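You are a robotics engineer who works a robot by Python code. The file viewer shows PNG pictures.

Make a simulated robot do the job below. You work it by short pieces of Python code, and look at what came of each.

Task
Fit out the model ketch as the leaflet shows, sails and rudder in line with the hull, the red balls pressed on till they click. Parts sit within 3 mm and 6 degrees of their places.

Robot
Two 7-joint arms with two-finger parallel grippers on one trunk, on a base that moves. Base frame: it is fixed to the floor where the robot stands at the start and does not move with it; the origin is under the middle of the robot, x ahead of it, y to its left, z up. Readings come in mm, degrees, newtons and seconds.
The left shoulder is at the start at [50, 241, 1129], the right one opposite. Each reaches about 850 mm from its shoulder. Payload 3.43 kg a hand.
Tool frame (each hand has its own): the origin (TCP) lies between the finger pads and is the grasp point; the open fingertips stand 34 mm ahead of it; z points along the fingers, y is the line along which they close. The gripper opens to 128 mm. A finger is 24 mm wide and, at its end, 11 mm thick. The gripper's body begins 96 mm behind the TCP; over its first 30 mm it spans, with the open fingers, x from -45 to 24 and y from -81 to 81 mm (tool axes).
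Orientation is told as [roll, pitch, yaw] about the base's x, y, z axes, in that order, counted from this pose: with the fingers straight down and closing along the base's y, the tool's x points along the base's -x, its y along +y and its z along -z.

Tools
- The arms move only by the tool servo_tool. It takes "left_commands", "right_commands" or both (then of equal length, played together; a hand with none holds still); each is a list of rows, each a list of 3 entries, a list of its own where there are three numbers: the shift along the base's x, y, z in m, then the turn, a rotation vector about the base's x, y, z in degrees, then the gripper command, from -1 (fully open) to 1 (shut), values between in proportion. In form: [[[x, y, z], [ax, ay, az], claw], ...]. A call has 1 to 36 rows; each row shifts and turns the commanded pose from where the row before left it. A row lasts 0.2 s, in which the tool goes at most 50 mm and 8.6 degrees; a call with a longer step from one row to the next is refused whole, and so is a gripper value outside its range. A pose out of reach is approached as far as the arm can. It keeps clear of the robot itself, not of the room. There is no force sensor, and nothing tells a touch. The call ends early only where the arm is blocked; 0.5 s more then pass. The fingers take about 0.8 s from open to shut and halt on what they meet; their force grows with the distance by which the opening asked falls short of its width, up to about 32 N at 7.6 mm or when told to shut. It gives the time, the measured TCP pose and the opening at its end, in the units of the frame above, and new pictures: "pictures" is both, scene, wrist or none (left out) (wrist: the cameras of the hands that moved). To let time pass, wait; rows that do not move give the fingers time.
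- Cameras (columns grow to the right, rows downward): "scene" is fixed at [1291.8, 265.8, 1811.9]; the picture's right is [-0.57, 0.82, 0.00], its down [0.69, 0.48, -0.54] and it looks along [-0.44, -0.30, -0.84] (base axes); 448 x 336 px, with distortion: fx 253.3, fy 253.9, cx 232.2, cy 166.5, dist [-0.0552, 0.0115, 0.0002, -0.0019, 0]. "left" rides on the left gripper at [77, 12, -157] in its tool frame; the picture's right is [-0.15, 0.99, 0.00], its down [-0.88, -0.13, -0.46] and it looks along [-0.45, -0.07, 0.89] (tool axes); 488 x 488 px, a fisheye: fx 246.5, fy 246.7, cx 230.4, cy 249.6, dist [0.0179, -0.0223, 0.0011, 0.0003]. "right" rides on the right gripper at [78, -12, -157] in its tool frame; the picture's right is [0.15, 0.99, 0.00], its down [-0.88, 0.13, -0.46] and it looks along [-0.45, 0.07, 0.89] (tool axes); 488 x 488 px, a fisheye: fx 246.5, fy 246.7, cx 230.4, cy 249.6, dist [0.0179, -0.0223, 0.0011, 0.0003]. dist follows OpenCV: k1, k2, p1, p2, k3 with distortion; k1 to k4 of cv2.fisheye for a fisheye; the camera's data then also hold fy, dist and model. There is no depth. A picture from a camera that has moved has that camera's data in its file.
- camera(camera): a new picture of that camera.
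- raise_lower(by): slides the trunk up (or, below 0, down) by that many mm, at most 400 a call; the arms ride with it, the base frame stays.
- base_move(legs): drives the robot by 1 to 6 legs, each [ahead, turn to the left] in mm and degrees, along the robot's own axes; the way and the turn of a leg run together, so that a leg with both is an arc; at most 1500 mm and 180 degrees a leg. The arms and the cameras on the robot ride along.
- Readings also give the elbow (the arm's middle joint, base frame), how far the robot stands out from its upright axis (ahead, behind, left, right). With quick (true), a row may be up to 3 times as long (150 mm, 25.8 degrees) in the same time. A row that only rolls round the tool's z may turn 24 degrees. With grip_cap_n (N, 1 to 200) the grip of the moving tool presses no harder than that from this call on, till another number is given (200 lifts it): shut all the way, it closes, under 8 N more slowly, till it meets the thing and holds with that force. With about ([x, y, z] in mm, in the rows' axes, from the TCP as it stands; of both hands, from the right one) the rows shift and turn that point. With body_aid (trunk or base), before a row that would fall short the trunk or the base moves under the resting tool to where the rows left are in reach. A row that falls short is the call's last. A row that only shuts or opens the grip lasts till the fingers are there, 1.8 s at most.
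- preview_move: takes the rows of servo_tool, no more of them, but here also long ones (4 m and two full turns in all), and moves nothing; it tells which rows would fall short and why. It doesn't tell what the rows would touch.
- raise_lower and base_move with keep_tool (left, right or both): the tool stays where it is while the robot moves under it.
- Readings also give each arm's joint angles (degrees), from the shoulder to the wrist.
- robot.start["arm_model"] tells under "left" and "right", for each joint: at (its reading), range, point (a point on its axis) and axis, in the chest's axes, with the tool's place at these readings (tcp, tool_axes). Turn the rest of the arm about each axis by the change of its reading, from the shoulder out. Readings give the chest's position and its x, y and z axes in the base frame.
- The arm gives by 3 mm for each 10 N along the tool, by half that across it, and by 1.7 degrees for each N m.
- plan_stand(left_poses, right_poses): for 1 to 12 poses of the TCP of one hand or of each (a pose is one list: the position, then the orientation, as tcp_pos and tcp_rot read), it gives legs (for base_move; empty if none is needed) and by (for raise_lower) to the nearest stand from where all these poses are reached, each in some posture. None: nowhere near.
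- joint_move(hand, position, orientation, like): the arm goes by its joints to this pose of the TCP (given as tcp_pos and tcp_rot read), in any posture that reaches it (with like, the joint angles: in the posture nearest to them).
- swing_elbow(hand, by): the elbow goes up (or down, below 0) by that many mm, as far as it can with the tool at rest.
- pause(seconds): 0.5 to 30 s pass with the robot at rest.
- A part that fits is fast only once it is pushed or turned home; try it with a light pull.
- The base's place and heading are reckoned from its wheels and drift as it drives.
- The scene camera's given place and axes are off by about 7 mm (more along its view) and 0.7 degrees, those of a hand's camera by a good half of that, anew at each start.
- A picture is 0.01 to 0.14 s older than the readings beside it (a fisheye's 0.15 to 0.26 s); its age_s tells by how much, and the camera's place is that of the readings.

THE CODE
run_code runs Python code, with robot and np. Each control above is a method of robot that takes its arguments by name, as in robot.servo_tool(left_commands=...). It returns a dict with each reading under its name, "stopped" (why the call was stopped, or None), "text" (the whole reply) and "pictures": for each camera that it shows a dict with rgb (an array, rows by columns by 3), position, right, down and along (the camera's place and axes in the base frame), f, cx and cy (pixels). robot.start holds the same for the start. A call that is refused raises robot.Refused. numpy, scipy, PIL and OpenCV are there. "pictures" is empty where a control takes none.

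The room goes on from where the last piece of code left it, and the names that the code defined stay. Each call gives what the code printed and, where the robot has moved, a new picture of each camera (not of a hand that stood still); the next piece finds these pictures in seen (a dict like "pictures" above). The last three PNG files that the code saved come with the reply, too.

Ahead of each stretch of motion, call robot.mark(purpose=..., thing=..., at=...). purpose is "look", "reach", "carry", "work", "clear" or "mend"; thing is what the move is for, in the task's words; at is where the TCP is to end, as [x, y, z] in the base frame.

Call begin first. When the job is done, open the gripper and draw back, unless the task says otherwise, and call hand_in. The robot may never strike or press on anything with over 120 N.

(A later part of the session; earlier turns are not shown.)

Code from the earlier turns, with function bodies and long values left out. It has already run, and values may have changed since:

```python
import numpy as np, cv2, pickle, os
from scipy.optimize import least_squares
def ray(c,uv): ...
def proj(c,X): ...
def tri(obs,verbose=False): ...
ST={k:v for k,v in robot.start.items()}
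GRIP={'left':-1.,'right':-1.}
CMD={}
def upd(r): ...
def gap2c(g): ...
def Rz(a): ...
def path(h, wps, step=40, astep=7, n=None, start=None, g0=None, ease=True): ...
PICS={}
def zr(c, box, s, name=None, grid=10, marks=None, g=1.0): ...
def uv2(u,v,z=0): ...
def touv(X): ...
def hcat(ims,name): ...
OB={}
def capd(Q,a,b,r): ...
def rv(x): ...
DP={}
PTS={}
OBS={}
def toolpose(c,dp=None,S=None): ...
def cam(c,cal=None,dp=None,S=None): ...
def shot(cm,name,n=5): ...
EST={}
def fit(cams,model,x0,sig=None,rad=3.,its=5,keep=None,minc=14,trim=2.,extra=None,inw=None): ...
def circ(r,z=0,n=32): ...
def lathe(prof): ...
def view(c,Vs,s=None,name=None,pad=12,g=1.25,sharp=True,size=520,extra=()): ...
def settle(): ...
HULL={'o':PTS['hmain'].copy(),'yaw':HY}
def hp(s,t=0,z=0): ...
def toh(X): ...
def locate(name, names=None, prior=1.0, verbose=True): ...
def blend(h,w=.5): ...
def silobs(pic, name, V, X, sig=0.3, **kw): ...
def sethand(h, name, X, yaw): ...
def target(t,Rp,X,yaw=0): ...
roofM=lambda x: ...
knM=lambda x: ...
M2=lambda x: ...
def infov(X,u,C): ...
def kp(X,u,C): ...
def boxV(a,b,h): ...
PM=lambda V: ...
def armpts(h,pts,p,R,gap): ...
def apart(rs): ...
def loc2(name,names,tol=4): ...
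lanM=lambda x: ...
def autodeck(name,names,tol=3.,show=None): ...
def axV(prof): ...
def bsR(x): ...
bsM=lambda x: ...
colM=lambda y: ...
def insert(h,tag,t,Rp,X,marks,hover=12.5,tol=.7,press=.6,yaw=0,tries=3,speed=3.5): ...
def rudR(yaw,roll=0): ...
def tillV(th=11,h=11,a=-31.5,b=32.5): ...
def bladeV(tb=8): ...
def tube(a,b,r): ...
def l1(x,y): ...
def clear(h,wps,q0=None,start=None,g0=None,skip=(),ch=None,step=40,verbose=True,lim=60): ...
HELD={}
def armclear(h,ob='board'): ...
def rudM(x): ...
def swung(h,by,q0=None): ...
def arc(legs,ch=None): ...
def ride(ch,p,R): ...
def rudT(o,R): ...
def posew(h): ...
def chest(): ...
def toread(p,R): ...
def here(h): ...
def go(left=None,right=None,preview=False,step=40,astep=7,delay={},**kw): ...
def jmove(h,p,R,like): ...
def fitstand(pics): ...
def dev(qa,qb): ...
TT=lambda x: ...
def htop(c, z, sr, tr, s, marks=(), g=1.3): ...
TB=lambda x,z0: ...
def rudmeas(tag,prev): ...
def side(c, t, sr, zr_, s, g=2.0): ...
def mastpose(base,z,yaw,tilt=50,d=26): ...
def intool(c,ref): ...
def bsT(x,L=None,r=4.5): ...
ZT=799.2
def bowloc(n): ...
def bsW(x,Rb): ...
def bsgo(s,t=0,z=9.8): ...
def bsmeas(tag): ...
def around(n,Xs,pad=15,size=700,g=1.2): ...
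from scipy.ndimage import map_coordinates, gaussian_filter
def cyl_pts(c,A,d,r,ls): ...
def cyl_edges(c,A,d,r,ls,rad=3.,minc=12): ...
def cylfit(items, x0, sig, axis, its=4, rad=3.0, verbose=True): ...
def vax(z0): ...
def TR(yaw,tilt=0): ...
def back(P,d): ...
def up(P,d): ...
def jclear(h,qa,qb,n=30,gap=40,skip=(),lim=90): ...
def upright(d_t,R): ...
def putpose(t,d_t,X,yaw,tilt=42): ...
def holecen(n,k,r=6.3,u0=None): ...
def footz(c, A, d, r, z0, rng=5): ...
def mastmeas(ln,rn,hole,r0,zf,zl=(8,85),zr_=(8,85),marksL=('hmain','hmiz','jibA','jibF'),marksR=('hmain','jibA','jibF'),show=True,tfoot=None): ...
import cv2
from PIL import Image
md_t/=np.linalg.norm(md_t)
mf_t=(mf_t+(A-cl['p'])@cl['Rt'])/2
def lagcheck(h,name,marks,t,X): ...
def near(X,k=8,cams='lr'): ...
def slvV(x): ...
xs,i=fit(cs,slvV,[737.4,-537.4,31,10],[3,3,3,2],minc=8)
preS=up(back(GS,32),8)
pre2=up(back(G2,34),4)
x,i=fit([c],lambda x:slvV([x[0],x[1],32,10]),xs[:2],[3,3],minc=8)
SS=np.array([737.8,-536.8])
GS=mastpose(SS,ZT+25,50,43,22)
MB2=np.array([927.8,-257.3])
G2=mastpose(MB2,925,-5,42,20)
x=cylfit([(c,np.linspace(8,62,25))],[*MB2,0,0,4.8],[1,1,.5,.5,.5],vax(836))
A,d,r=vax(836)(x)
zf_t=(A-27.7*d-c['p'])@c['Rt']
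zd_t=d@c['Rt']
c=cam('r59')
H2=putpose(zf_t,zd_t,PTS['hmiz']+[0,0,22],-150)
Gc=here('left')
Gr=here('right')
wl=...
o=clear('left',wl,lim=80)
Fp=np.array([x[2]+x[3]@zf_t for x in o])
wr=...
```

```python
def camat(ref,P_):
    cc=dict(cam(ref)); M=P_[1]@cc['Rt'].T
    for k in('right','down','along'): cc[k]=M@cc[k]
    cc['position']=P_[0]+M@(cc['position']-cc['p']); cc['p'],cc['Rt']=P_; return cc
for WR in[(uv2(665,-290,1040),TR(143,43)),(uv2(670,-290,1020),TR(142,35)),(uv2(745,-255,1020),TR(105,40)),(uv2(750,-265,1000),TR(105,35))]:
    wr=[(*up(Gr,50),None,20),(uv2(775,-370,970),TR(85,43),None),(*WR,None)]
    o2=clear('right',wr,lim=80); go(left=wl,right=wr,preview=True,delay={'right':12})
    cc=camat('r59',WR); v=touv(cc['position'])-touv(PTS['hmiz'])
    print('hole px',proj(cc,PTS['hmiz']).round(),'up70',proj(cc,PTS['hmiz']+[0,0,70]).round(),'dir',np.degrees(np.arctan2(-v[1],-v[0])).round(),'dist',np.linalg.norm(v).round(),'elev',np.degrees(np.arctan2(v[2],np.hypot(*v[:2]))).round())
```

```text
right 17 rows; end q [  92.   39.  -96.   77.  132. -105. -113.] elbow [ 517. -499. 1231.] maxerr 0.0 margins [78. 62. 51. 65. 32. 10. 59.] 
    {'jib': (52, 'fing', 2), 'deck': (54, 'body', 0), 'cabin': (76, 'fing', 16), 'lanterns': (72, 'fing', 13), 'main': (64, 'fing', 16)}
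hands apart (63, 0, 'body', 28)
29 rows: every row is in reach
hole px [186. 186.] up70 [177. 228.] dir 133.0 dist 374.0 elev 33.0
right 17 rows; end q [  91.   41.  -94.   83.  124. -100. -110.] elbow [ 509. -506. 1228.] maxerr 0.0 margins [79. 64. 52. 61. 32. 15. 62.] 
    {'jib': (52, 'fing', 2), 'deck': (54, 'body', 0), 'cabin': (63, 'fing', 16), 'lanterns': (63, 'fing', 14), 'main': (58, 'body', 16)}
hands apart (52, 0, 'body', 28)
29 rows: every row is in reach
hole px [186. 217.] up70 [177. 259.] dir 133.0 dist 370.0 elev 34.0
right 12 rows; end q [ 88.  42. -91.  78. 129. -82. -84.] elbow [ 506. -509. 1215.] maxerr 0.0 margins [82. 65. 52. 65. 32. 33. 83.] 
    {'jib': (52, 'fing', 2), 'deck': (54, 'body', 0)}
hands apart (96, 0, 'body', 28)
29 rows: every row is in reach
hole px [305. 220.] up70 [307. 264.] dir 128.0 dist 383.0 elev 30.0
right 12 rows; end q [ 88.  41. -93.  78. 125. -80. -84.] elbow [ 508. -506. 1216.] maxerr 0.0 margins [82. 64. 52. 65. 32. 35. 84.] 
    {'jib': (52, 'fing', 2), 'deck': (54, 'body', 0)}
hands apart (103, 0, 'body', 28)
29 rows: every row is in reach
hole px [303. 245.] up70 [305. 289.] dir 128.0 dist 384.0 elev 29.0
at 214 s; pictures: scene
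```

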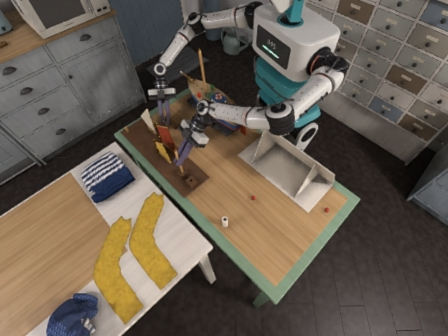

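```python
WR=(uv2(738,-238,1012),TR(104,43)); wr=[(*up(Gr,50),None,20),(uv2(775,-360,965),TR(80,43),None),(*WR,None)]
o2=clear('right',wr,lim=80); ok=go(left=wl,right=wr,preview=True,delay={'right':12})
rs={h:path(h,w,n=n,start=here(h))[0] for h,w,n in(('left',wl,29),('right',wr,17))}; rs['right']=[[[0,0,0],[0,0,0],1]]*12+rs['right']; ap=apart(rs)
assert ok and ap[0]>55
robot.mark(purpose='carry',thing='mizzen mast',at=(H2[0]-[0,0,48]).round().tolist())
go(left=wl,right=wr,delay={'right':12})
settle(); shot('left','l60',12); shot('right','r60',10)
Xs=[hp(-180,0,0),hp(-180,0,60),hp(-150,0,0),hp(-210,0,0)]
hcat([around('l60',Xs,size=800,pad=25),around('r60',Xs,size=800,pad=30)],'a.png')
```

```text
right 12 rows; end q [ 86.  42. -91.  81. 131. -78. -84.] elbow [ 503. -511. 1206.] maxerr 0.0 margins [84. 65. 52. 63. 33. 37. 88.] 
    {'jib': (52, 'fing', 2), 'deck': (54, 'body', 0)}
hands apart (85, 0, 'body', 28)
29 rows: every row is in reach
left 29 rows at [ 570.2 -257.2 1057.9] err [ 0.8 -0.8  0.8] [-0.1  0.2  0.1] gap 7.7 q [ 86.  20. -83.  97. 124. -76. -64.] el [ 719.  228. 1206.]
right 29 rows at [ 683.1 -370.3 1011.4] err [ 0.8 -1.8 -0.6] [-0.   0.1  0.2] gap 17.9 q [ 85.  42. -90.  80. 130. -79. -84.] el [ 498. -507. 1206.]
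at 221 s; pictures: scene, right, left, a.png
```

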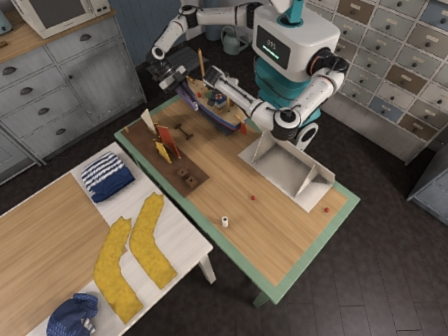

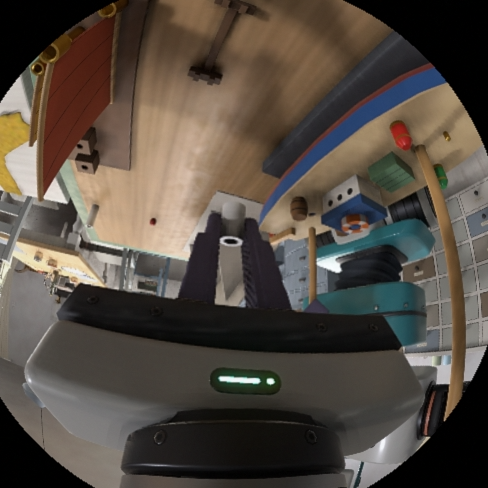

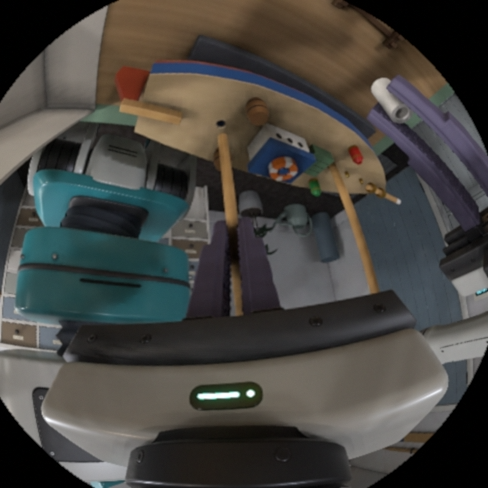

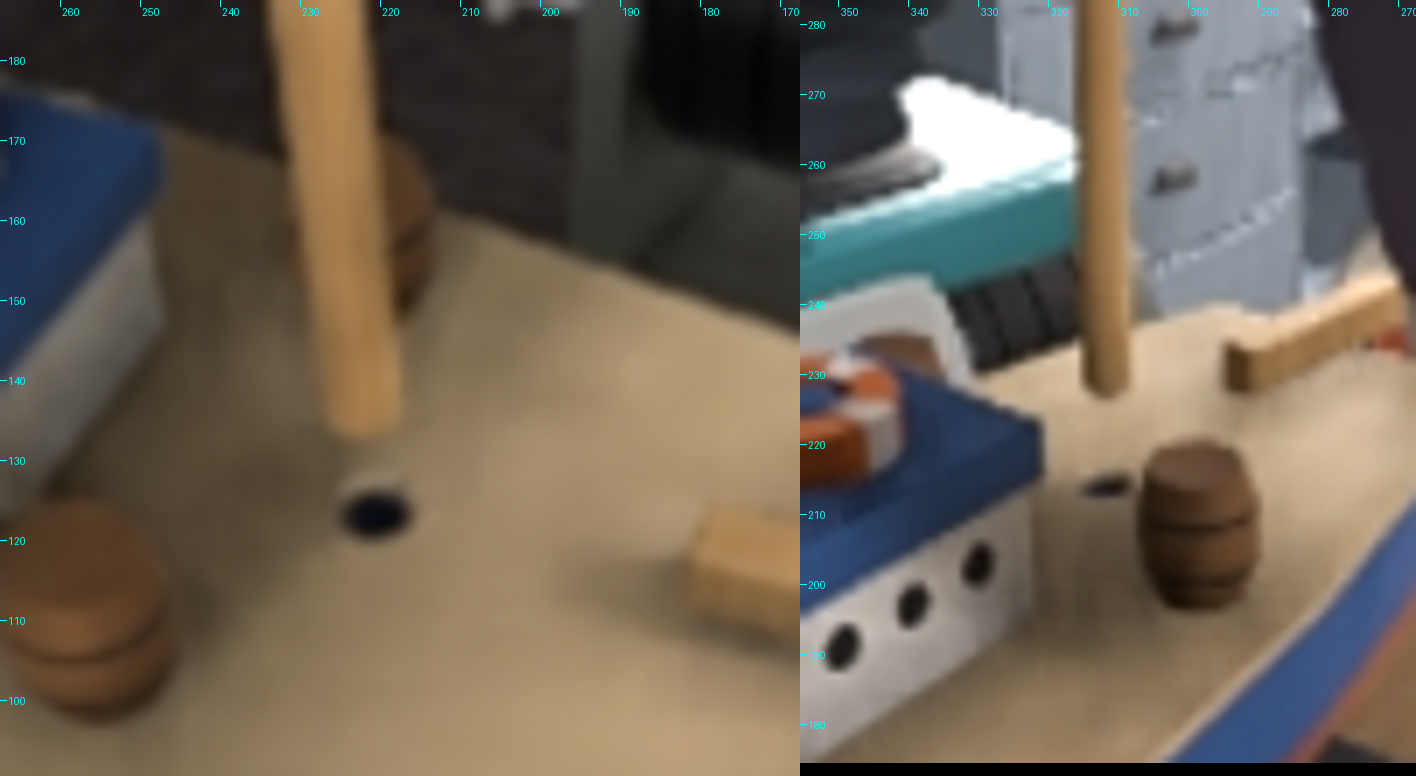

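```python
def track(c0,c1,X,half=7,nrm=None):
    v=c0['position']-X; dist=np.linalg.norm(v); v/=dist; n=v if nrm is None else np.array(nrm,float)
    u0=proj(c0,X); g=np.mgrid[-half:half+.1:.75,-half:half+.1:.75].reshape(2,-1).T; g=g[np.hypot(*g.T)<=half]; U0=u0+g
    Rr=np.array([ray(c0,u) for u in U0]); Pw=c0['position']+Rr*(((X-c0['position'])@n)/(Rr@n))[:,None]; U1=proj(c1,Pw)
    S=lambda im,U:np.stack([map_coordinates(im[...,k],[U[:,1],U[:,0]],order=1) for k in range(3)],-1).ravel()
    I0=S(gaussian_filter(c0['rgb'].astype(float),(.7,.7,0)),U0); im=gaussian_filter(c1['rgb'].astype(float),(.7,.7,0)); I0n=(I0-I0.mean())/I0.std()
    def res(s): I=S(im,U1+s); return (I-I.mean())/I.std()-I0n
    best=min(((np.mean(res(np.array([a,b]))**2),a,b) for a in range(-4,5) for b in range(-4,5)))
    r=least_squares(res,np.array(best[1:],float)+.01,diff_step=None,x_scale=1,jac='3-point'); return proj(c1,X)+r.x,float(np.sqrt(np.mean(r.fun**2)))
def relocate(new,ref,Xs,half=7,prior=1.5,verbose=True):
    c0=cam(ref); DP[new]=DP[ref].copy() if ref in DP else np.zeros(6); c=PICS[new]; Xs=np.array(Xs); o=[track(c0,cam(new),X,half) for X in Xs]
    U=np.array([a for a,b in o]); sg=np.array([.1+b for a,b in o])[:,None]; d0=DP[new].copy()
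    r=least_squares(lambda d:np.r_[((proj(cam(c,None,d),Xs)-U)/sg).ravel(),(d-d0)/np.array([.7]*3+[.08]*3)/prior],d0,loss='soft_l1',f_scale=2); DP[new]=r.x
    if verbose: print(new,'track res',(proj(cam(new),Xs)-U).round(2).tolist(),'q',[round(b,2) for a,b in o],'dp',r.x.round(2))
    return cam(new)
for n in('l60','r60'):
    print(n,autodeck(n,['hmiz','jibA','jibF'] if n[0]=='r' else ['hmiz'],tol=5),holecen(n,'hmiz',5.5),proj(cam(n),PTS['hmiz']))
print({k:toh(PTS[k]).round(1).tolist() for k in['ringTop','barP','barS','lanP','lanS','rudA','rudB','hmiz']})
```

```text
l60 {'hmiz': [1.4, 0.1, np.float64(4.6)]} (array([220.5 , 123.01]), np.float64(4.742839417906535)) [218.93 122.98]
r60 {'jibA': [0.8, 0.1], 'hmiz': [-0.3, 0.4, np.float64(5.2)]} (array([310.88, 213.81]), np.float64(5.312354964156966)) [311.33 213.63]
{'ringTop': [-104.6, -0.0, 43.3], 'barP': [-159.8, 39.8, 4.5], 'barS': [-159.7, -40.5, 4.9], 'lanP': [0.1, 42.8, 5.1], 'lanS': [0.3, -43.2, 4.5], 'rudA': [-716.1, 205.8, -103.3], 'rudB': [-750.1, 212.7, -97.7], 'hmiz': [-180.1, 0.1, -0.5]}
at 221 s; pictures: none, as the robot has not moved
```

```python
OBS[('l60','hmiz')]=(np.array([220.45,123.03]),.1); OBS[('r60','hmiz')]=(np.array([310.95,213.9]),.1)
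locate('l60',prior=1.5); locate('r60',prior=1.5)
cl,cr=cam('l60'),cam('r60'); Xh2=tri([(cl,OBS[('l60','hmiz')][0]),(cr,OBS[('r60','hmiz')][0])]); print(toh(Xh2))
def mastfit(cl,cr,X,r0,tfoot,zl=(8,85),zr_=(8,75),foot=True):
    F=cl['p']+cl['Rt']@tfoot
    x=cylfit([(cl,np.linspace(*zl,30)),(cr,np.linspace(*zr_,30))],[F[0],F[1],0,0,r0],[4,4,1.,1.,.5],vax(F[2]))
    A,d,r=vax(F[2])(x); zs=[footz(c,A,d,r,0,4) for c in(cl,cr)]
    print('foot',(toh(A)-toh(X)).round(2),'own',(toh(F)-toh(X)).round(2),'lean(s,t)',(Rz(-HULL['yaw'])@np.r_[x[2:4],0]).round(2)[:2],'r',r.round(2),'dz',zs)
    ims=[]
    for c in(cl,cr):
        L=[A+circ(r),X+circ(r0+.6)]; U=proj(c,np.r_[L[0],L[1]]); lo=np.floor(U.min(0)-8).astype(int); hi=np.ceil(U.max(0)+8).astype(int)
        s=int(700/max(hi-lo)); im=cv2.resize(c['rgb'][lo[1]:hi[1],lo[0]:hi[0]],None,fx=s,fy=s,interpolation=cv2.INTER_CUBIC); im=(255*(im/255.)**.8).astype(np.uint8)
        for Q,col in zip(L+[cyl_pts(c,A,d,r,np.arange(0,20,1.))[0]],[(0,255,0),(255,0,0),(0,255,0)]):
            for u in proj(c,Q): cv2.circle(im,tuple(np.round((u-lo+.5)*s).astype(int)),1,col,-1)
        ims.append(Image.fromarray(im[::-1,::-1].copy()))
    hcat(ims,'a.png'); return A,d,r,zs
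A,d,r,zs=mastfit(cl,cr,Xh2,5,zf_t)
print((A-cl['p'])@cl['Rt'],zf_t,d@cl['Rt'],zd_t)
```

```text
l60 1 pts rms 0.01 dp [-0.2   1.53 -0.11  0.04  0.01 -0.  ] vs cmd [ 1.26 -0.1   1.62]
r60 2 pts rms 0.11 dp [-0.99  0.97 -1.2   0.05 -0.02  0.06] vs cmd [-0.   -0.67 -1.73]
[-180.15    0.19   -0.49]
   l60 58 of 60 side+ -0.07 side- -0.06 mad 0.15
   r60 49 of 60 side+ 0.13 side- 0.29 mad 0.25
foot [ 0.09 -0.31 23.64] own [-0.    0.61 23.64] lean(s,t) [0.09 0.46] r 5.14 dz [(np.float64(-0.9), 13), (np.float64(-1.0), 47)]
[ 78.53   0.03 107.49] [ 79.14   0.46 106.94] [-0.67  0.   -0.74] [-0.67 -0.   -0.74]
at 221 s; pictures: a.png
```

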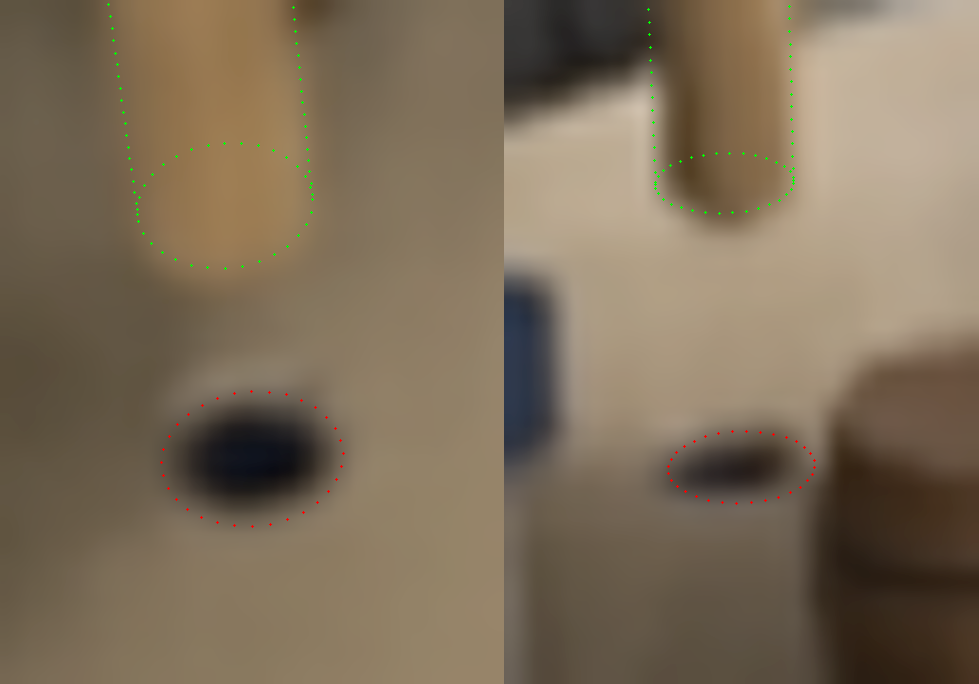

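```python
im=PICS['r60']['rgb'].astype(float).mean(2); print(np.arange(304,319)); print(im[210:219,304:319].round().astype(int))
im=PICS['l60']['rgb'].astype(float).mean(2); print(np.arange(213,229)); print(im[117:131,213:229].round().astype(int))
```

```text
[304 305 306 307 308 309 310 311 312 313 314 315 316 317 318]
[[ 26  23  22  36  66  74  73  73  74  74  74  75  74  73  72]
 [ 27  25  25  39  69  77  77  79  79  79  80  79  78  78  77]
 [ 27  25  27  45  70  77  77  76  74  74  78  80  81  81  79]
 [ 26  24  28  54  66  55  39  33  34  37  47  65  80  85  84]
 [ 33  25  33  77  65  39  23  22  28  36  53  73  89  94  92]
 [ 54  41  42  94  79  54  46  52  59  70  89 100 104 104 104]
 [ 67  58  57 104 102  87  84  92  96 108 122 123 117 112 113]
 [ 68  69  83 113 121 117 115 118 120 121 125 125 122 119 121]
 [ 66  77 111 122 122 122 124 125 124 125 126 127 126 123 123]]
[213 214 215 216 217 218 219 220 221 222 223 224 225 226 227 228]
[[105 104 102 101 100  99  99  99  99  98  97  96  93  90  88  87]
 [105 104 102 100 100 100 100  99  99  98  97  96  91  87  85  83]
 [106 104 103 102 101  99  95  91  89  90  92  94  90  84  80  77]
 [106 105 105 102  95  84  73  63  58  61  72  81  84  80  75  72]
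 [106 106 104  92  71  50  36  27  23  27  40  56  69  74  72  71]
 [108 108 100  76  44  20  11  10  11  13  22  38  57  70  71  69]
 [108 106  95  65  33  14  10  12  13  14  19  33  53  66  68  67]
 [106 104  93  70  41  21  15  13  13  15  25  41  57  65  65  65]
 [105 103  97  85  60  40  32  27  24  30  46  61  68  66  63  64]
 [106 104 103  97  79  67  64  60  58  66  75  82  78  67  63  63]
 [106 104 103  97  88  89  93  93  93  98  95  87  75  64  62  63]
 [104 103 101  98  96  99 102 101  99  96  89  78  68  63  63  63]
 [103 102 100  99  99  98  96  93  89  85  79  72  67  64  64  64]
 [102 101  99  98  97  95  91  88  85  82  78  71  66  63  63  64]]
at 221 s; pictures: none, as the robot has not moved
```

```python
OBS[('l60','hmiz')]=(np.array([220.28,122.95]),.1); OBS[('r60','hmiz')]=(np.array([311.2,213.9]),.1)
locate('r60',prior=1.5); locate('l60',prior=1.5)
cl,cr=cam('l60'),cam('r60'); Xh2=tri([(cl,OBS[('l60','hmiz')][0]),(cr,OBS[('r60','hmiz')][0])]); print(toh(Xh2))
A,d,r,zs=mastfit(cl,cr,Xh2,5,zf_t)
zf_t=(A-1.0*d-cl['p'])@cl['Rt']; zd_t=(zd_t+d@cl['Rt']); zd_t/=np.linalg.norm(zd_t)
EST['left']=(cl['p'],cl['Rt']); blend('left',.6)
go(left=[(*putpose(zf_t,zd_t,Xh2+[0,0,4.3],-150),None,7)])
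settle(); shot('left','l61',12); shot('right','r61',10)
FL=[hp(-160,40,27),hp(-105,0,48),hp(-225,0,10),hp(-105,27,22),hp(0,43,18),hp(-137,30,39)]
FR=[hp(-160,40,20),hp(-105,0,48),hp(-225,0,10),hp(-105,27,22),hp(-137,30,39)]
cl=relocate('l61','l60',FL); cr=relocate('r61','r60',FR)
A,d,r,zs=mastfit(cl,cr,Xh2,5,zf_t,zl=(10,85),zr_=(8,85)); print('vs cmd',(cl['p']-CMD['left'][0]).round(2))
```

```text
r60 2 pts rms 0.08 dp [-0.6   0.84 -1.01  0.03 -0.02  0.03] vs cmd [ 0.39 -0.79 -1.53]
l60 1 pts rms 0.01 dp [-0.24  1.35 -0.06  0.04  0.01 -0.  ] vs cmd [ 1.22 -0.29  1.67]
[-180.15    0.18   -0.5 ]
   l60 58 of 60 side+ -0.08 side- -0.06 mad 0.15
   r60 49 of 60 side+ 0.12 side- 0.28 mad 0.26
foot [ 0.04  0.15 23.71] own [ 0.2   0.62 23.71] lean(s,t) [0.08 0.44] r 5.12 dz [(np.float64(-0.3), 13), (np.float64(-0.9), 47)]
left 4 rows at [ 568.6 -258.8 1040.2] err [-1.1 -2.4 -0.2] [-0.  -0.2 -0. ] gap 7.7 q [ 84.  20. -84.  97. 122. -75. -65.] el [ 716.  228. 1194.]
l61 track res [[-1.03, 0.25], [0.13, 0.01], [0.06, -0.5], [0.24, -0.02], [0.01, -0.23], [0.38, 0.25]] q [0.07, 0.3, 0.09, 0.13, 0.08, 0.11] dp [ 0.17  0.93 -0.13  0.05 -0.08  0.07]
r61 track res [[-0.01, -0.05], [-0.06, 0.21], [0.0, -0.01], [0.03, 0.01], [-0.95, 0.63]] q [0.06, 0.37, 0.05, 0.04, 0.72] dp [-0.32  0.87 -0.97  0.   -0.01  0.01]
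   l61 60 of 60 side+ -0.09 side- -0.07 mad 0.13
   r61 52 of 60 side+ 0.20 side- 0.28 mad 0.30
foot [0.2  0.59 4.15] own [0.35 0.44 4.15] lean(s,t) [ 0.15 -0.06] r 5.01 dz [(np.float64(-2.5), 38), (np.float64(-3.4), 39)]
vs cmd [-0.86 -0.58 -0.05]
at 222 s; pictures: scene, left, a.png
```

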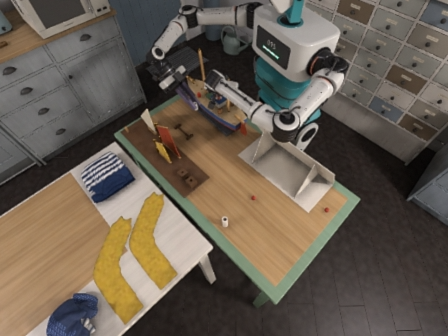

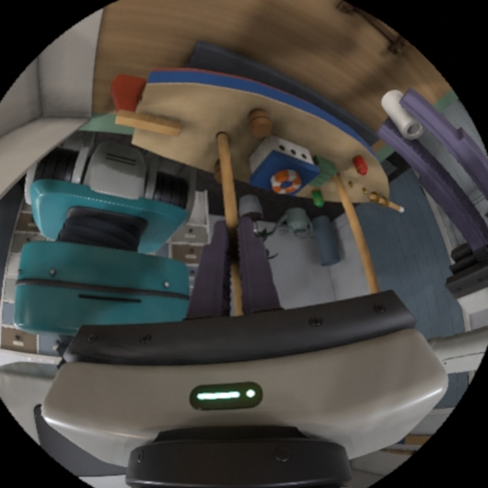

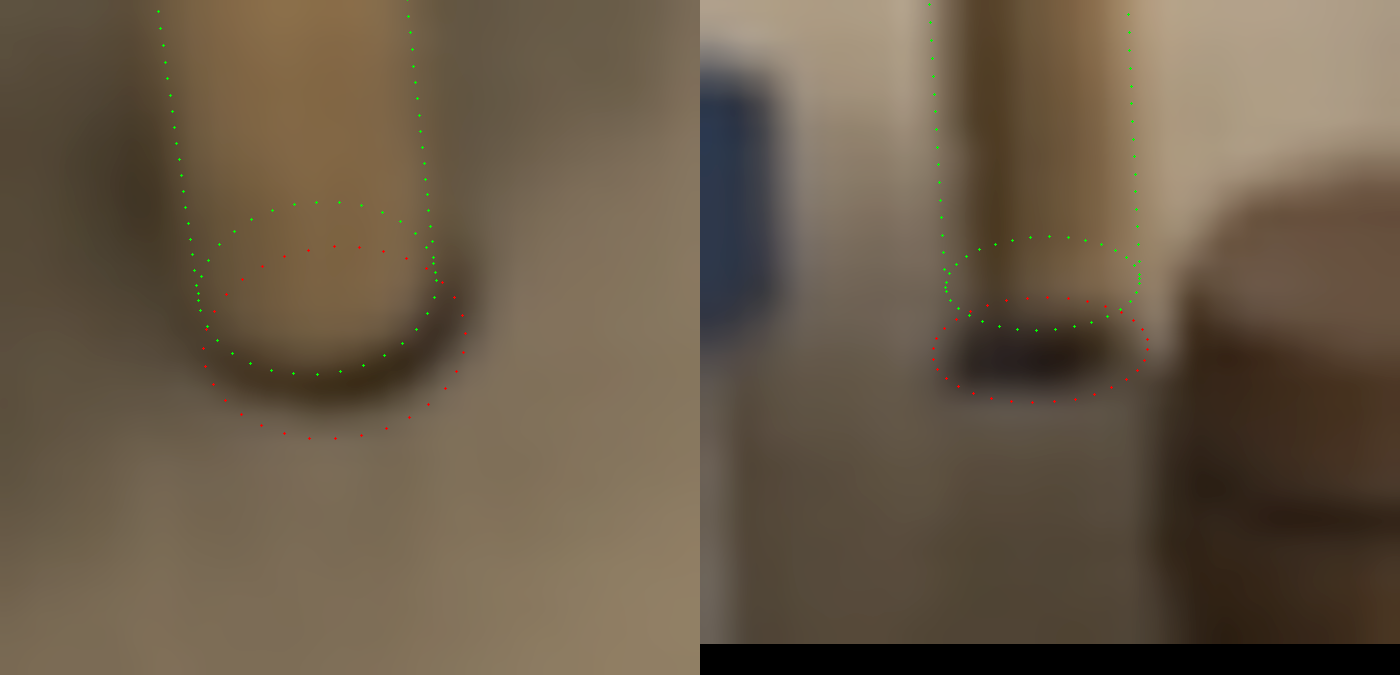

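```python
EST['left']=(cl['p'],cl['Rt']); blend('left',.7)
Xh2b=Xh2+Rz(HULL['yaw'])@[-.15,0,0]
go(left=[(*putpose(zf_t,zd_t,Xh2b+[0,0,-4],-150),None,2.5)])
settle(); shot('left','l62',12); shot('right','r62',10)
cl=relocate('l62','l60',FL); cr=relocate('r62','r60',FR[:4])
A,d,r,zs=mastfit(cl,cr,Xh2,5,zf_t,zl=(14,85),zr_=(14,85)); print('vs cmd',(cl['p']-CMD['left'][0]).round(2))
```

```text
left 5 rows at [ 569.8 -257.6 1031.7] err [ 0.1 -1.3 -0.4] [-0.1  0.7 -0. ] gap 7.7 q [ 83.  21. -84.  97. 122. -75. -66.] el [ 715.  227. 1187.]
l62 track res [[0.93, -0.07], [-1.07, 0.3], [-0.16, -0.07], [-0.08, 0.22], [-0.07, -0.31], [-0.02, 1.21]] q [0.1, 0.36, 0.09, 0.21, 0.1, 0.22] dp [ 0.42  0.2   0.71  0.14 -0.06 -0.09]
r62 track res [[-0.06, -0.06], [0.01, 0.39], [0.03, 0.01], [0.04, 0.03]] q [0.05, 0.41, 0.06, 0.08] dp [-0.3   0.79 -0.89  0.01 -0.    0.02]
   l62 60 of 60 side+ -0.22 side- -0.19 mad 0.24
   r62 57 of 60 side+ 0.38 side- 0.31 mad 0.36
foot [ 0.55 -0.83 -3.69] own [ 0.63 -0.78 -3.69] lean(s,t) [0.09 0.64] r 4.94 dz [(np.float64(2.8), 15), (np.float64(3.3), 14)]
vs cmd [ 0.44 -0.79  0.18]
at 224 s; pictures: scene, left, a.png
```

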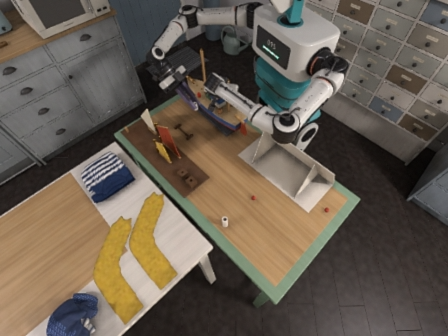

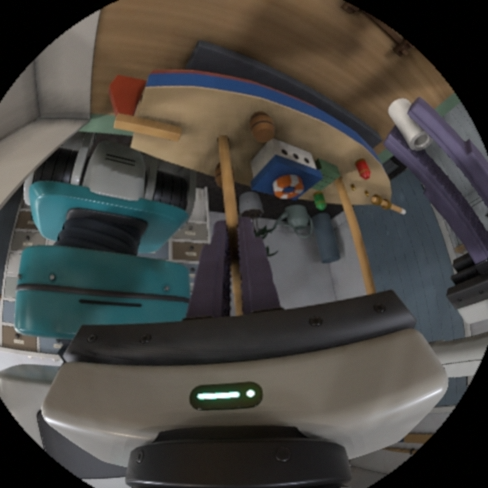

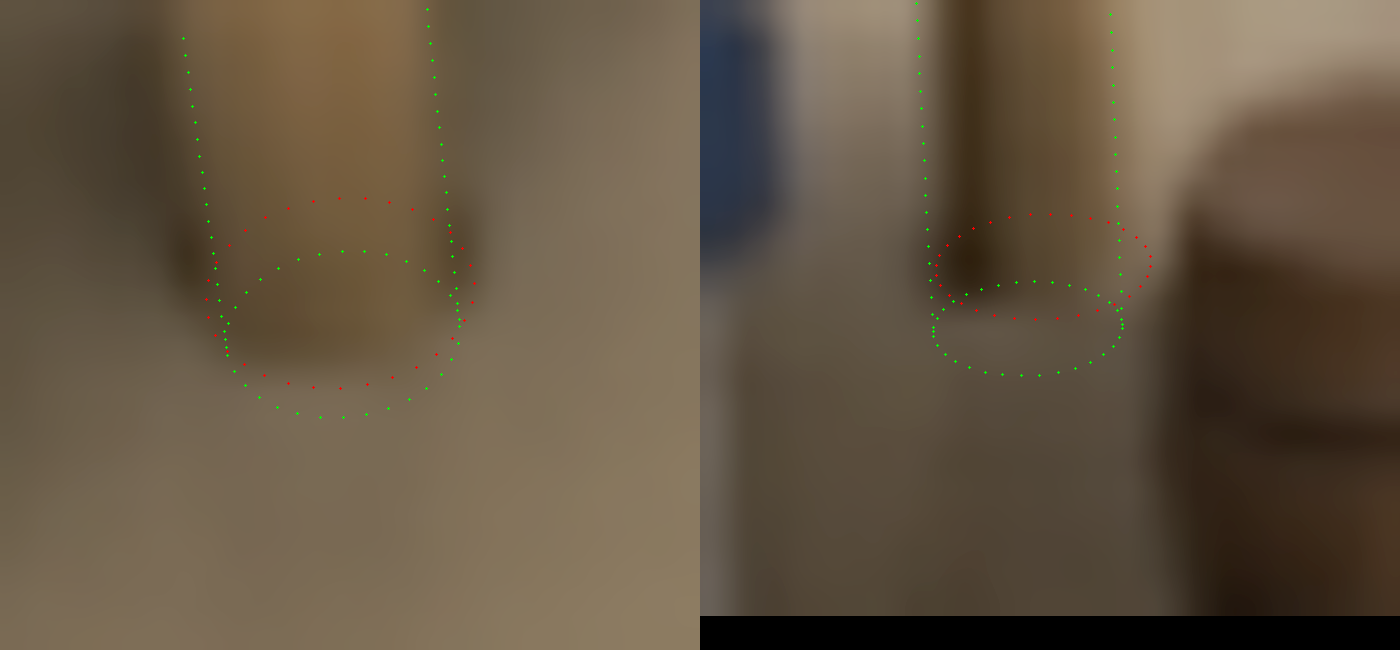

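```python
EST['left']=(cl['p'],cl['Rt']); blend('left',.5)
go(left=[(*putpose(zf_t,zd_t,Xh2b+[0,0,-22],-150),None,4),(*putpose(zf_t,zd_t,Xh2b+[0,0,-29],-150),None,2.5)])
settle(); shot('left','l63',10); shot('right','r63',8); print('lag',(posew('left')[0]-CMD['left'][0]).round(1))
cr=relocate('r63','r60',FR[:4]); hcat([around('r63',Xs,size=700,pad=40)],'a.png')
```

```text
left 9 rows at [ 569.3 -257.4 1008.9] err [-0.4 -1.1  1.8] [-0.   0.   0.3] gap 7.7 q [ 81.  21. -86.  97. 120. -73. -67.] el [ 713.  228. 1178.]
lag [-0.3 -1.1  1.8]
r63 track res [[0.06, -0.03], [0.42, 0.07], [-0.11, -0.0], [-0.1, 0.03]] q [0.03, 0.24, 0.08, 0.07] dp [-0.4   0.74 -1.01  0.02 -0.03  0.  ]
at 227 s; pictures: scene, left, a.png
```

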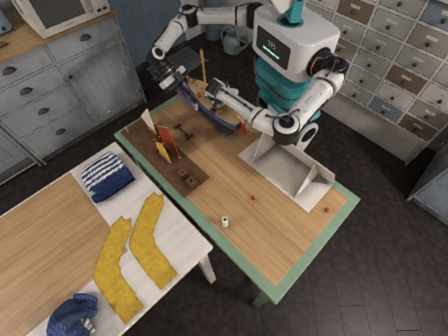

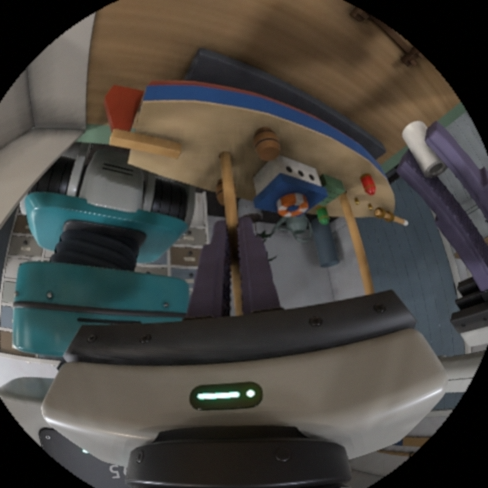

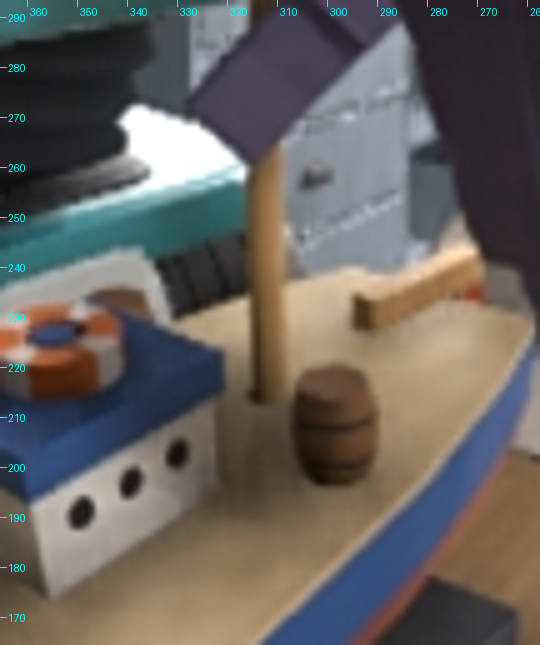

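```python
def tube(H,r,x,R0=np.eye(3)):
    return (lathe([(r,0),(r,H)])@rv([x[3],x[4],0]).T)@R0.T+x[:3]
cr=cam('r60'); c59=cam('r59'); t0=(np.array([*SS,ZT])-c59['p'])@c59['Rt']; F0=cr['p']+cr['Rt']@t0
own=lambda X_,u_,C:(u_[:,1]<213)
x,i=fit([cam('l60'),cam('l61')],lambda x:tube(32,10,x),[*F0,0,0],[2,2,2,1,1],minc=14); print((x[:3]-F0).round(2),x[3:].round(1),i['mad'])
x1,i=fit([cr],lambda x:circ(5.8)+x[:3],F0+[0,0,32],[2,2,2],minc=14,rad=2.5); print('bore',((x1-F0-[0,0,32])@cr['Rt']).round(2),i['mad'])
hcat([view(cam('l60'),[tube(32,10,x)],size=500),view(cr,[tube(32,10,np.r_[F0,0,0]),circ(5.8)+x1],size=500)],'a.png')
print(t0, (x[:3]-cr['p'])@cr['Rt'])
```

```text
[ 0.58 -4.11 -2.15] [-0.5 -0.1] 0.37
bore [-1.32 -0.92  0.28] 0.11
[18.55  0.84 39.5 ] [23.04  0.52 38.24]
at 227 s; pictures: a.png
```

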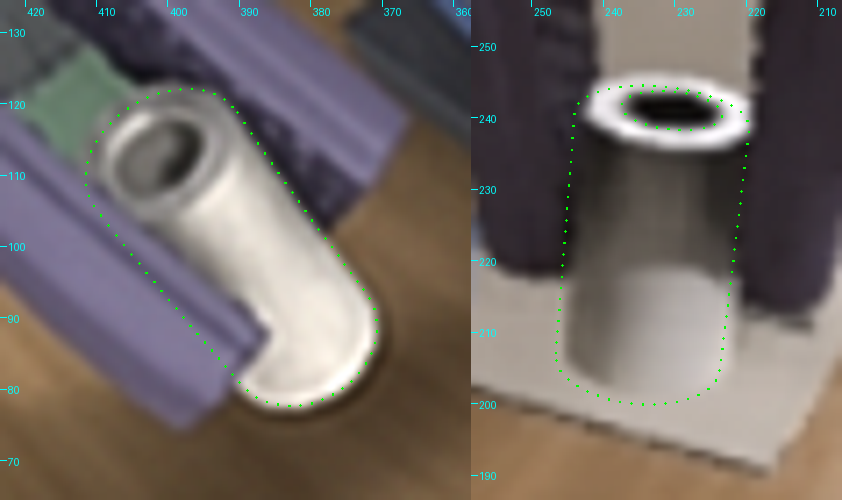

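```python
sS_t=t0+np.array([-1.2,-.85,.4]); sS_d=np.array([0,0,1.])@c59['Rt']
OB['miz']=np.array([hp(-180,0,z) for z in range(0,173,4)])
P2=putpose(zf_t,zd_t,Xh2b+[0,0,-27],-150)
OL=(back(P2,125)[0]+[0,0,22],TR(-148,44))
wl=[(*back(P2,40),gap2c(44),20),(*OL,gap2c(56))]
HELD['left']=None
o=clear('left',wl,start=P2,g0=gap2c(36),lim=70)
HS=putpose(sS_t,sS_d,hp(-180,0,185),140,43)
wr=[(uv2(690,-225,1120),TR(122,43),None),(*HS,None,20)]
o2=clear('right',wr,lim=80); go(left=wl,right=wr,preview=True,delay={'right':5})
o3=clear('right',[(*up(HS,-183.5),None)],q0=o2[-1][0],start=HS,lim=40)
cc=camat('l63',OL); print(proj(cc,hp(-180,0,172)),proj(cc,hp(-180,0,217)),proj(cc,hp(-180,0,100)),np.linalg.norm(cc['position']-hp(-180,0,172)))
cc=camat('r63',HS); print(proj(cc,hp(-180,0,172)),proj(cc,hp(-180,0,0)))
```

```text
left 6 rows; end q [ 91.  26. -78.  86. 132. -89. -71.] elbow [ 712.  254. 1229.] maxerr 0.0 margins [ 79.  44.  61.  47.  32.  26. 101.] 
    {'board': (37, 'body', 0), 'cabin': (45, 'fing', 0), 'barrels': (54, 'fing', 0), 'miz': (18, 'fing', 0)}
right 10 rows; end q [ 96.  35. -84.  97. 140. -96. -83.] elbow [ 528. -485. 1252.] maxerr 0.0 margins [73. 58. 56. 47. 24. 19. 87.] 
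    {'main': (60, 'body', 7), 'miz': (24, 'fing', 9)}
hands apart (4, 0, 'body', 12)
15 rows: every row is in reach
right 6 rows; end q [ 78.  35. -93.  96. 123. -84. -96.] elbow [ 525. -483. 1167.] maxerr 0.0 margins [76. 58. 54. 45. 26. 20. 76.] 
    {'deck': (7, 'fing', 5), 'cabin': (3, 'fing', 5), 'barrels': (10, 'fing', 5), 'rudderP': (23, 'fing', 5), 'main': (17, 'fore', 5), 'miz': (10, 'fing', 5)}
[234.81 236.77] [239.17 274.01] [228.69 185.75] 289.3124731285348
[235.21 194.5 ] [246.13  88.36]
at 227 s; pictures: scene
```

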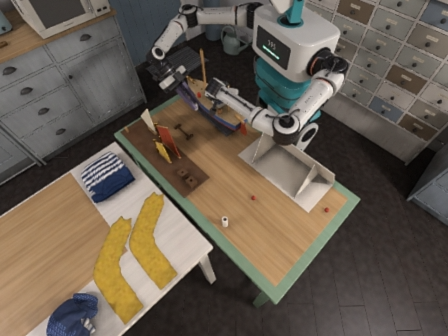

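```python
HS=putpose(sS_t,sS_d,hp(-180,0,185),148,43)
wr=[(uv2(665,-235,1115),TR(130,43),None),(*HS,None,20)]
for OL in[(uv2(715,-72,1105),TR(-152,44)),(uv2(730,-70,1100),TR(-148,44)),(uv2(725,-55,1110),TR(-146,44))]:
    wl=[(*back(P2,40),gap2c(44),20),(*OL,gap2c(56))]
    o=clear('left',wl,start=P2,g0=gap2c(36),lim=70); go(left=wl,right=wr,preview=True,delay={'right':5})
    cc=camat('l63',OL); print(proj(cc,hp(-180,0,172)),proj(cc,hp(-180,0,217)),proj(cc,hp(-180,0,100)),np.linalg.norm(cc['position']-hp(-180,0,172)))
o2=clear('right',wr,lim=80); o3=clear('right',[(*up(HS,-183.5),None)],q0=o2[-1][0],start=HS,lim=40)
```

```text
left 7 rows; end q [ 89.  27. -79.  79. 132. -96. -81.] elbow [ 711.  261. 1221.] maxerr 0.0 margins [81. 44. 61. 47. 32. 19. 91.] 
    {'board': (37, 'body', 0), 'cabin': (45, 'fing', 0), 'barrels': (53, 'fing', 0), 'miz': (18, 'fing', 0)}
hands apart (32, 0, 'body', 11)
15 rows: every row is in reach
[255.13 261.11] [259.61 294.51] [248.18 213.  ] 328.0387949118908
left 7 rows; end q [ 89.  28. -79.  78. 131. -94. -80.] elbow [ 709.  267. 1219.] maxerr 0.0 margins [81. 44. 61. 47. 33. 21. 92.] 
    {'board': (37, 'body', 0), 'cabin': (45, 'fing', 0), 'barrels': (54, 'fing', 0), 'miz': (18, 'fing', 0)}
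hands apart (45, 0, 'body', 10)
15 rows: every row is in reach
[244.04 269.02] [247.93 301.26] [238.14 221.99] 340.9570391895239
left 7 rows; end q [ 89.  32. -78.  82. 132. -94. -78.] elbow [ 704.  287. 1222.] maxerr 0.0 margins [81. 44. 61. 47. 32. 21. 94.] 
    {'board': (37, 'body', 0), 'cabin': (45, 'fing', 0), 'barrels': (54, 'fing', 0), 'miz': (18, 'fing', 0)}
hands apart (52, 0, 'body', 10)
15 rows: every row is in reach
[250.19 262.  ] [254.26 293.49] [243.96 216.32] 347.4193519275508
right 10 rows; end q [  98.   31.  -87.   93.  141. -100.  -90.] elbow [ 542. -467. 1263.] maxerr 0.0 margins [72. 54. 56. 51. 23. 15. 82.] 
    {'main': (59, 'body', 2), 'miz': (23, 'fing', 8)}
right 6 rows; end q [  82.   30.  -97.   92.  125.  -87. -103.] elbow [ 544. -464. 1178.] maxerr 0.0 margins [73. 53. 50. 49. 25. 17. 69.] 
    {'deck': (7, 'fing', 5), 'cabin': (5, 'fing', 5), 'barrels': (9, 'fing', 5), 'rudderP': (24, 'fing', 5), 'main': (16, 'fore', 5), 'miz': (10, 'fing', 5)}
at 227 s; pictures: scene
```

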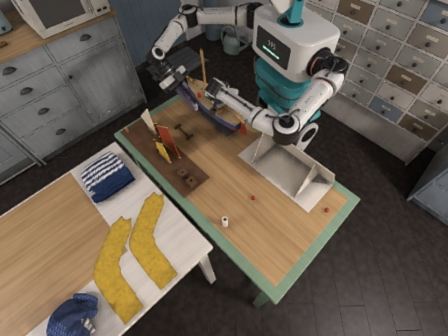

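```python
OL=(uv2(728,-60,1116),TR(-147,46)); wl=[(*back(P2,40),gap2c(44),20),(*OL,gap2c(64))]
robot.mark(purpose='clear',thing='mizzen mast',at=OL[0].round().tolist())
go(left=[(*P2,gap2c(36),8)])
assert go(left=wl,right=wr,preview=True,delay={'right':5})
robot.mark(purpose='carry',thing='short sleeve',at=up(HS,-183.5)[0].round().tolist())
go(left=wl,right=wr,delay={'right':5})
settle(); shot('left','l64',12); shot('right','r64',10)
Xs=[hp(-180,0,130),hp(-180,0,220)]
hcat([around('l64',Xs,size=800,pad=25),around('r64',Xs,size=800,pad=25)],'a.png')
```

```text
left 1 rows at [ 569.3 -256.4 1006.9] err [-0.3 -0.1 -2.2] [ 0.3 -0.3  0.4] gap 36.1 q [ 81.  21. -86.  97. 120. -73. -67.] el [ 715.  226. 1179.]
hands apart (52, 0, 'body', 10)
15 rows: every row is in reach
left 15 rows at [ 704.3 -192.4 1115.1] err [-0.5 -0.7 -0.9] [ 0.1 -0.1  0.1] gap 66.9 q [ 89.  30. -78.  79. 133. -95. -79.] el [ 708.  279. 1220.]
right 15 rows at [ 569.1 -270.3 1131.1] err [1.1 0.3 1.9] [0.  0.1 0.1] gap 17.9 q [  97.   31.  -85.   93.  140. -101.  -90.] el [ 539. -468. 1260.]
at 232 s; pictures: scene, right, left, a.png
```

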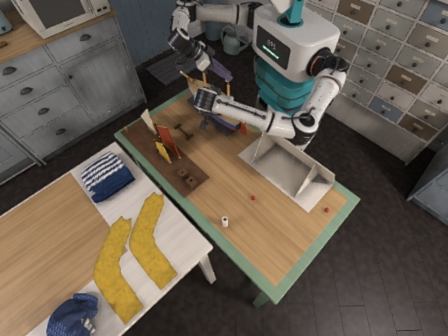

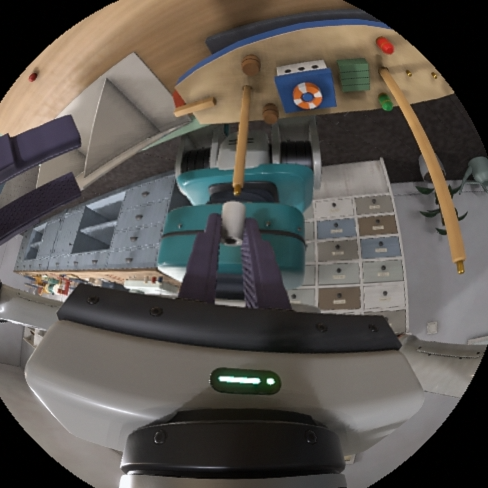

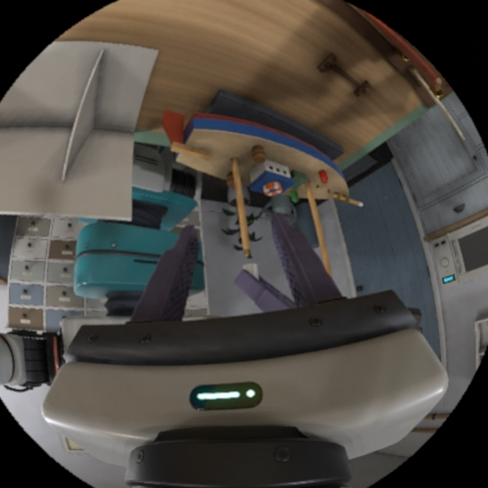

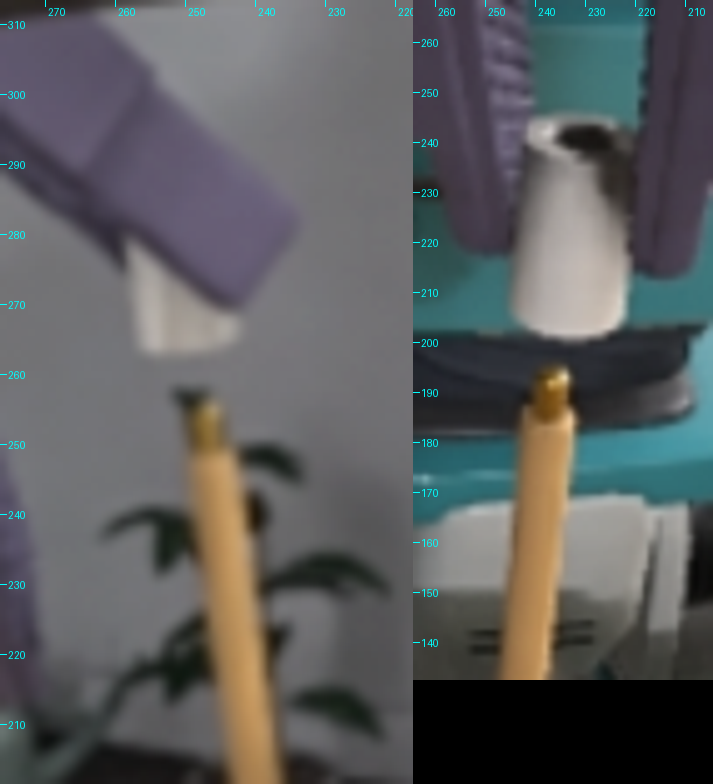

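```python
def overlay(c,Ls,pad=8,size=700,g=.8):
    U=proj(c,np.concatenate(Ls)); lo=np.floor(U.min(0)-pad).astype(int).clip(0,487); hi=np.ceil(U.max(0)+pad).astype(int).clip(0,488); s=max(1,int(size/max(hi-lo)))
    im=cv2.resize(c['rgb'][lo[1]:hi[1],lo[0]:hi[0]],None,fx=s,fy=s,interpolation=cv2.INTER_CUBIC); im=(255*(im/255.)**g).astype(np.uint8)
    for k,Q in enumerate(Ls):
        for u in proj(c,Q): cv2.circle(im,tuple(np.round((u-lo+.5)*s).astype(int)),1,[(0,255,0),(255,0,0),(0,200,255),(255,255,0)][k%4],-1)
    return Image.fromarray(im[::-1,::-1].copy())
def mastline(cs,top,r0,lo=-130,hi=-4,verbose=True):
    x=cylfit([(c,np.linspace(lo,hi,40)) for c in cs],[top[0],top[1],0,0,r0],[5,5,2,2,.3],vax(top[2]),rad=4,its=5,verbose=verbose); return vax(top[2])(x)
cl,cr=cam('l64'),cam('r64')
A,d,r=mastline([cl,cr],hp(-180,0,163),5); print(toh(A),(Rz(-HULL['yaw'])@np.degrees(d))[:2],r,[footz(c,A,d,r,0,5) for c in(cl,cr)])
F=cr['p']+cr['Rt']@sS_t; dS=cr['Rt']@sS_d
ax=lambda x:(np.array([x[0],x[1],F[2]]),dS,x[2])
x=cylfit([(cl,np.linspace(1.5,6,8)),(cr,np.linspace(2,12,12))],[F[0],F[1],10],[3,3,.3],ax); B=ax(x)[0]
print('sleeve',toh(B),'own',toh(F),x[2],[footz(c,B,dS,10,0,5) for c in(cl,cr)])
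hcat([overlay(c,[cyl_pts(c,A,d,r,np.arange(-30,0,1.5))[0],B+circ(10),A+circ(r),A+d*9+circ(3)]) for c in(cl,cr)],'a.png')
```

```text
l64 80 of 80 side+ -0.17 side- -0.17 mad 0.22
   r64 77 of 80 side+ 0.09 side- 0.10 mad 0.27
[-179.55   -0.4   163.  ] [ 0.07 -0.25] 4.926731860036048 [(np.float64(1.1), 26), (np.float64(1.3), 38)]
   l64 15 of 16 side+ -0.10 side- -0.10 mad 0.16
   r64 24 of 24 side+ 0.06 side- 0.07 mad 0.12
sleeve [-179.88    2.97  186.29] own [-180.2     0.65  186.29] 9.500474161287116 [(np.float64(1.3), 25), (np.float64(1.1), 113)]
at 232 s; pictures: a.png
```

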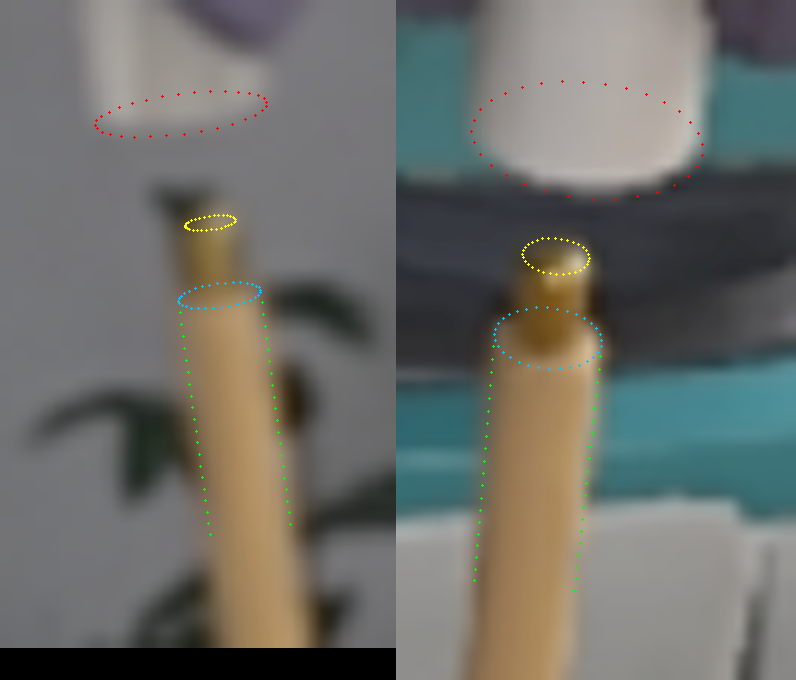

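```python
Sh=A+1.2*d; B2=B+1.2*dS
def rel(h,dp,step=4,grip=None):
    EST[h]=CMD[h]; return go(**{h:[(CMD[h][0]+dp,CMD[h][1],grip,step)]})
dp=Sh+[0,0,4.5]-B2; print(dp)
EST['right']=CMD['right']; p0,R0=CMD['right']
go(right=[(p0+[dp[0],dp[1],-9],R0,None,6),(p0+dp,R0,None,4)])
settle(); shot('left','l65',12); shot('right','r65',10)
def slvmeas(ln,rn,own,t,dt,top,r0,ro,zl,zr_):
    cl,cr=cam(ln),cam(rn); co=cr if own=='right' else cl
    A,d,r=mastline([cl,cr],top,r0,hi=-8); F=co['p']+co['Rt']@t; dS=co['Rt']@dt
    ax=lambda x:(np.array([x[0],x[1],F[2]]),dS,x[2])
    x=cylfit([(cl,np.linspace(*zl,10)),(cr,np.linspace(*zr_,10))],[F[0],F[1],ro],[3,3,.3],ax); B=ax(x)[0]
    print('mast',toh(A).round(2),(Rz(-HULL['yaw'])@np.degrees(d))[:2].round(2),'sleeve',toh(B).round(2),'off',(toh(B)-toh(A)).round(2),'r',x[2].round(2),[footz(c,B,dS,ro,0,4) for c in(cl,cr)],'lean',(Rz(-HULL['yaw'])@np.degrees(dS))[:2].round(2))
    hcat([overlay(c,[cyl_pts(c,A,d,r,np.arange(-20,0,1.5))[0],B+circ(ro),A+circ(r),cyl_pts(c,B,dS,x[2],np.arange(0,10,1.5))[0]]) for c in(cl,cr)],'a.png')
    return A,d,B
sS_t=(B2-cr['p'])@cr['Rt']
A,d,B=slvmeas('l65','r65','right',sS_t,sS_d,Sh,5,9.7,(1.5,6),(2,12))
```

```text
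[ -3.36   0.48 -18.79]
right 6 rows at [ 565.2 -270.7 1113.3] err [ 0.5 -0.6  2.9] [ 51.6 -19.8 129.4] gap 17.9 q [ 95.  32. -86.  95. 139. -99. -90.] el [ 536. -469. 1247.]
   l65 21 of 80 side+ 0.26 side- 0.01 mad 0.26
   r65 23 of 80 side+ -0.00 side- 0.01 mad 0.70
   l65 10 of 20 side+ nan side- -0.01 mad 0.15
   r65 20 of 20 side+ 0.00 side- 0.01 mad 0.20
mast [-188.47    9.63  164.2 ] [-6.29  6.69] sleeve [-182.24   -7.3   173.36] off [  6.23 -16.93   9.16] r 9.59 [(np.float64(2.6), 9), (np.float64(0.6), 96)] lean [22.62 11.17]
at 234 s; pictures: scene, right, a.png
```

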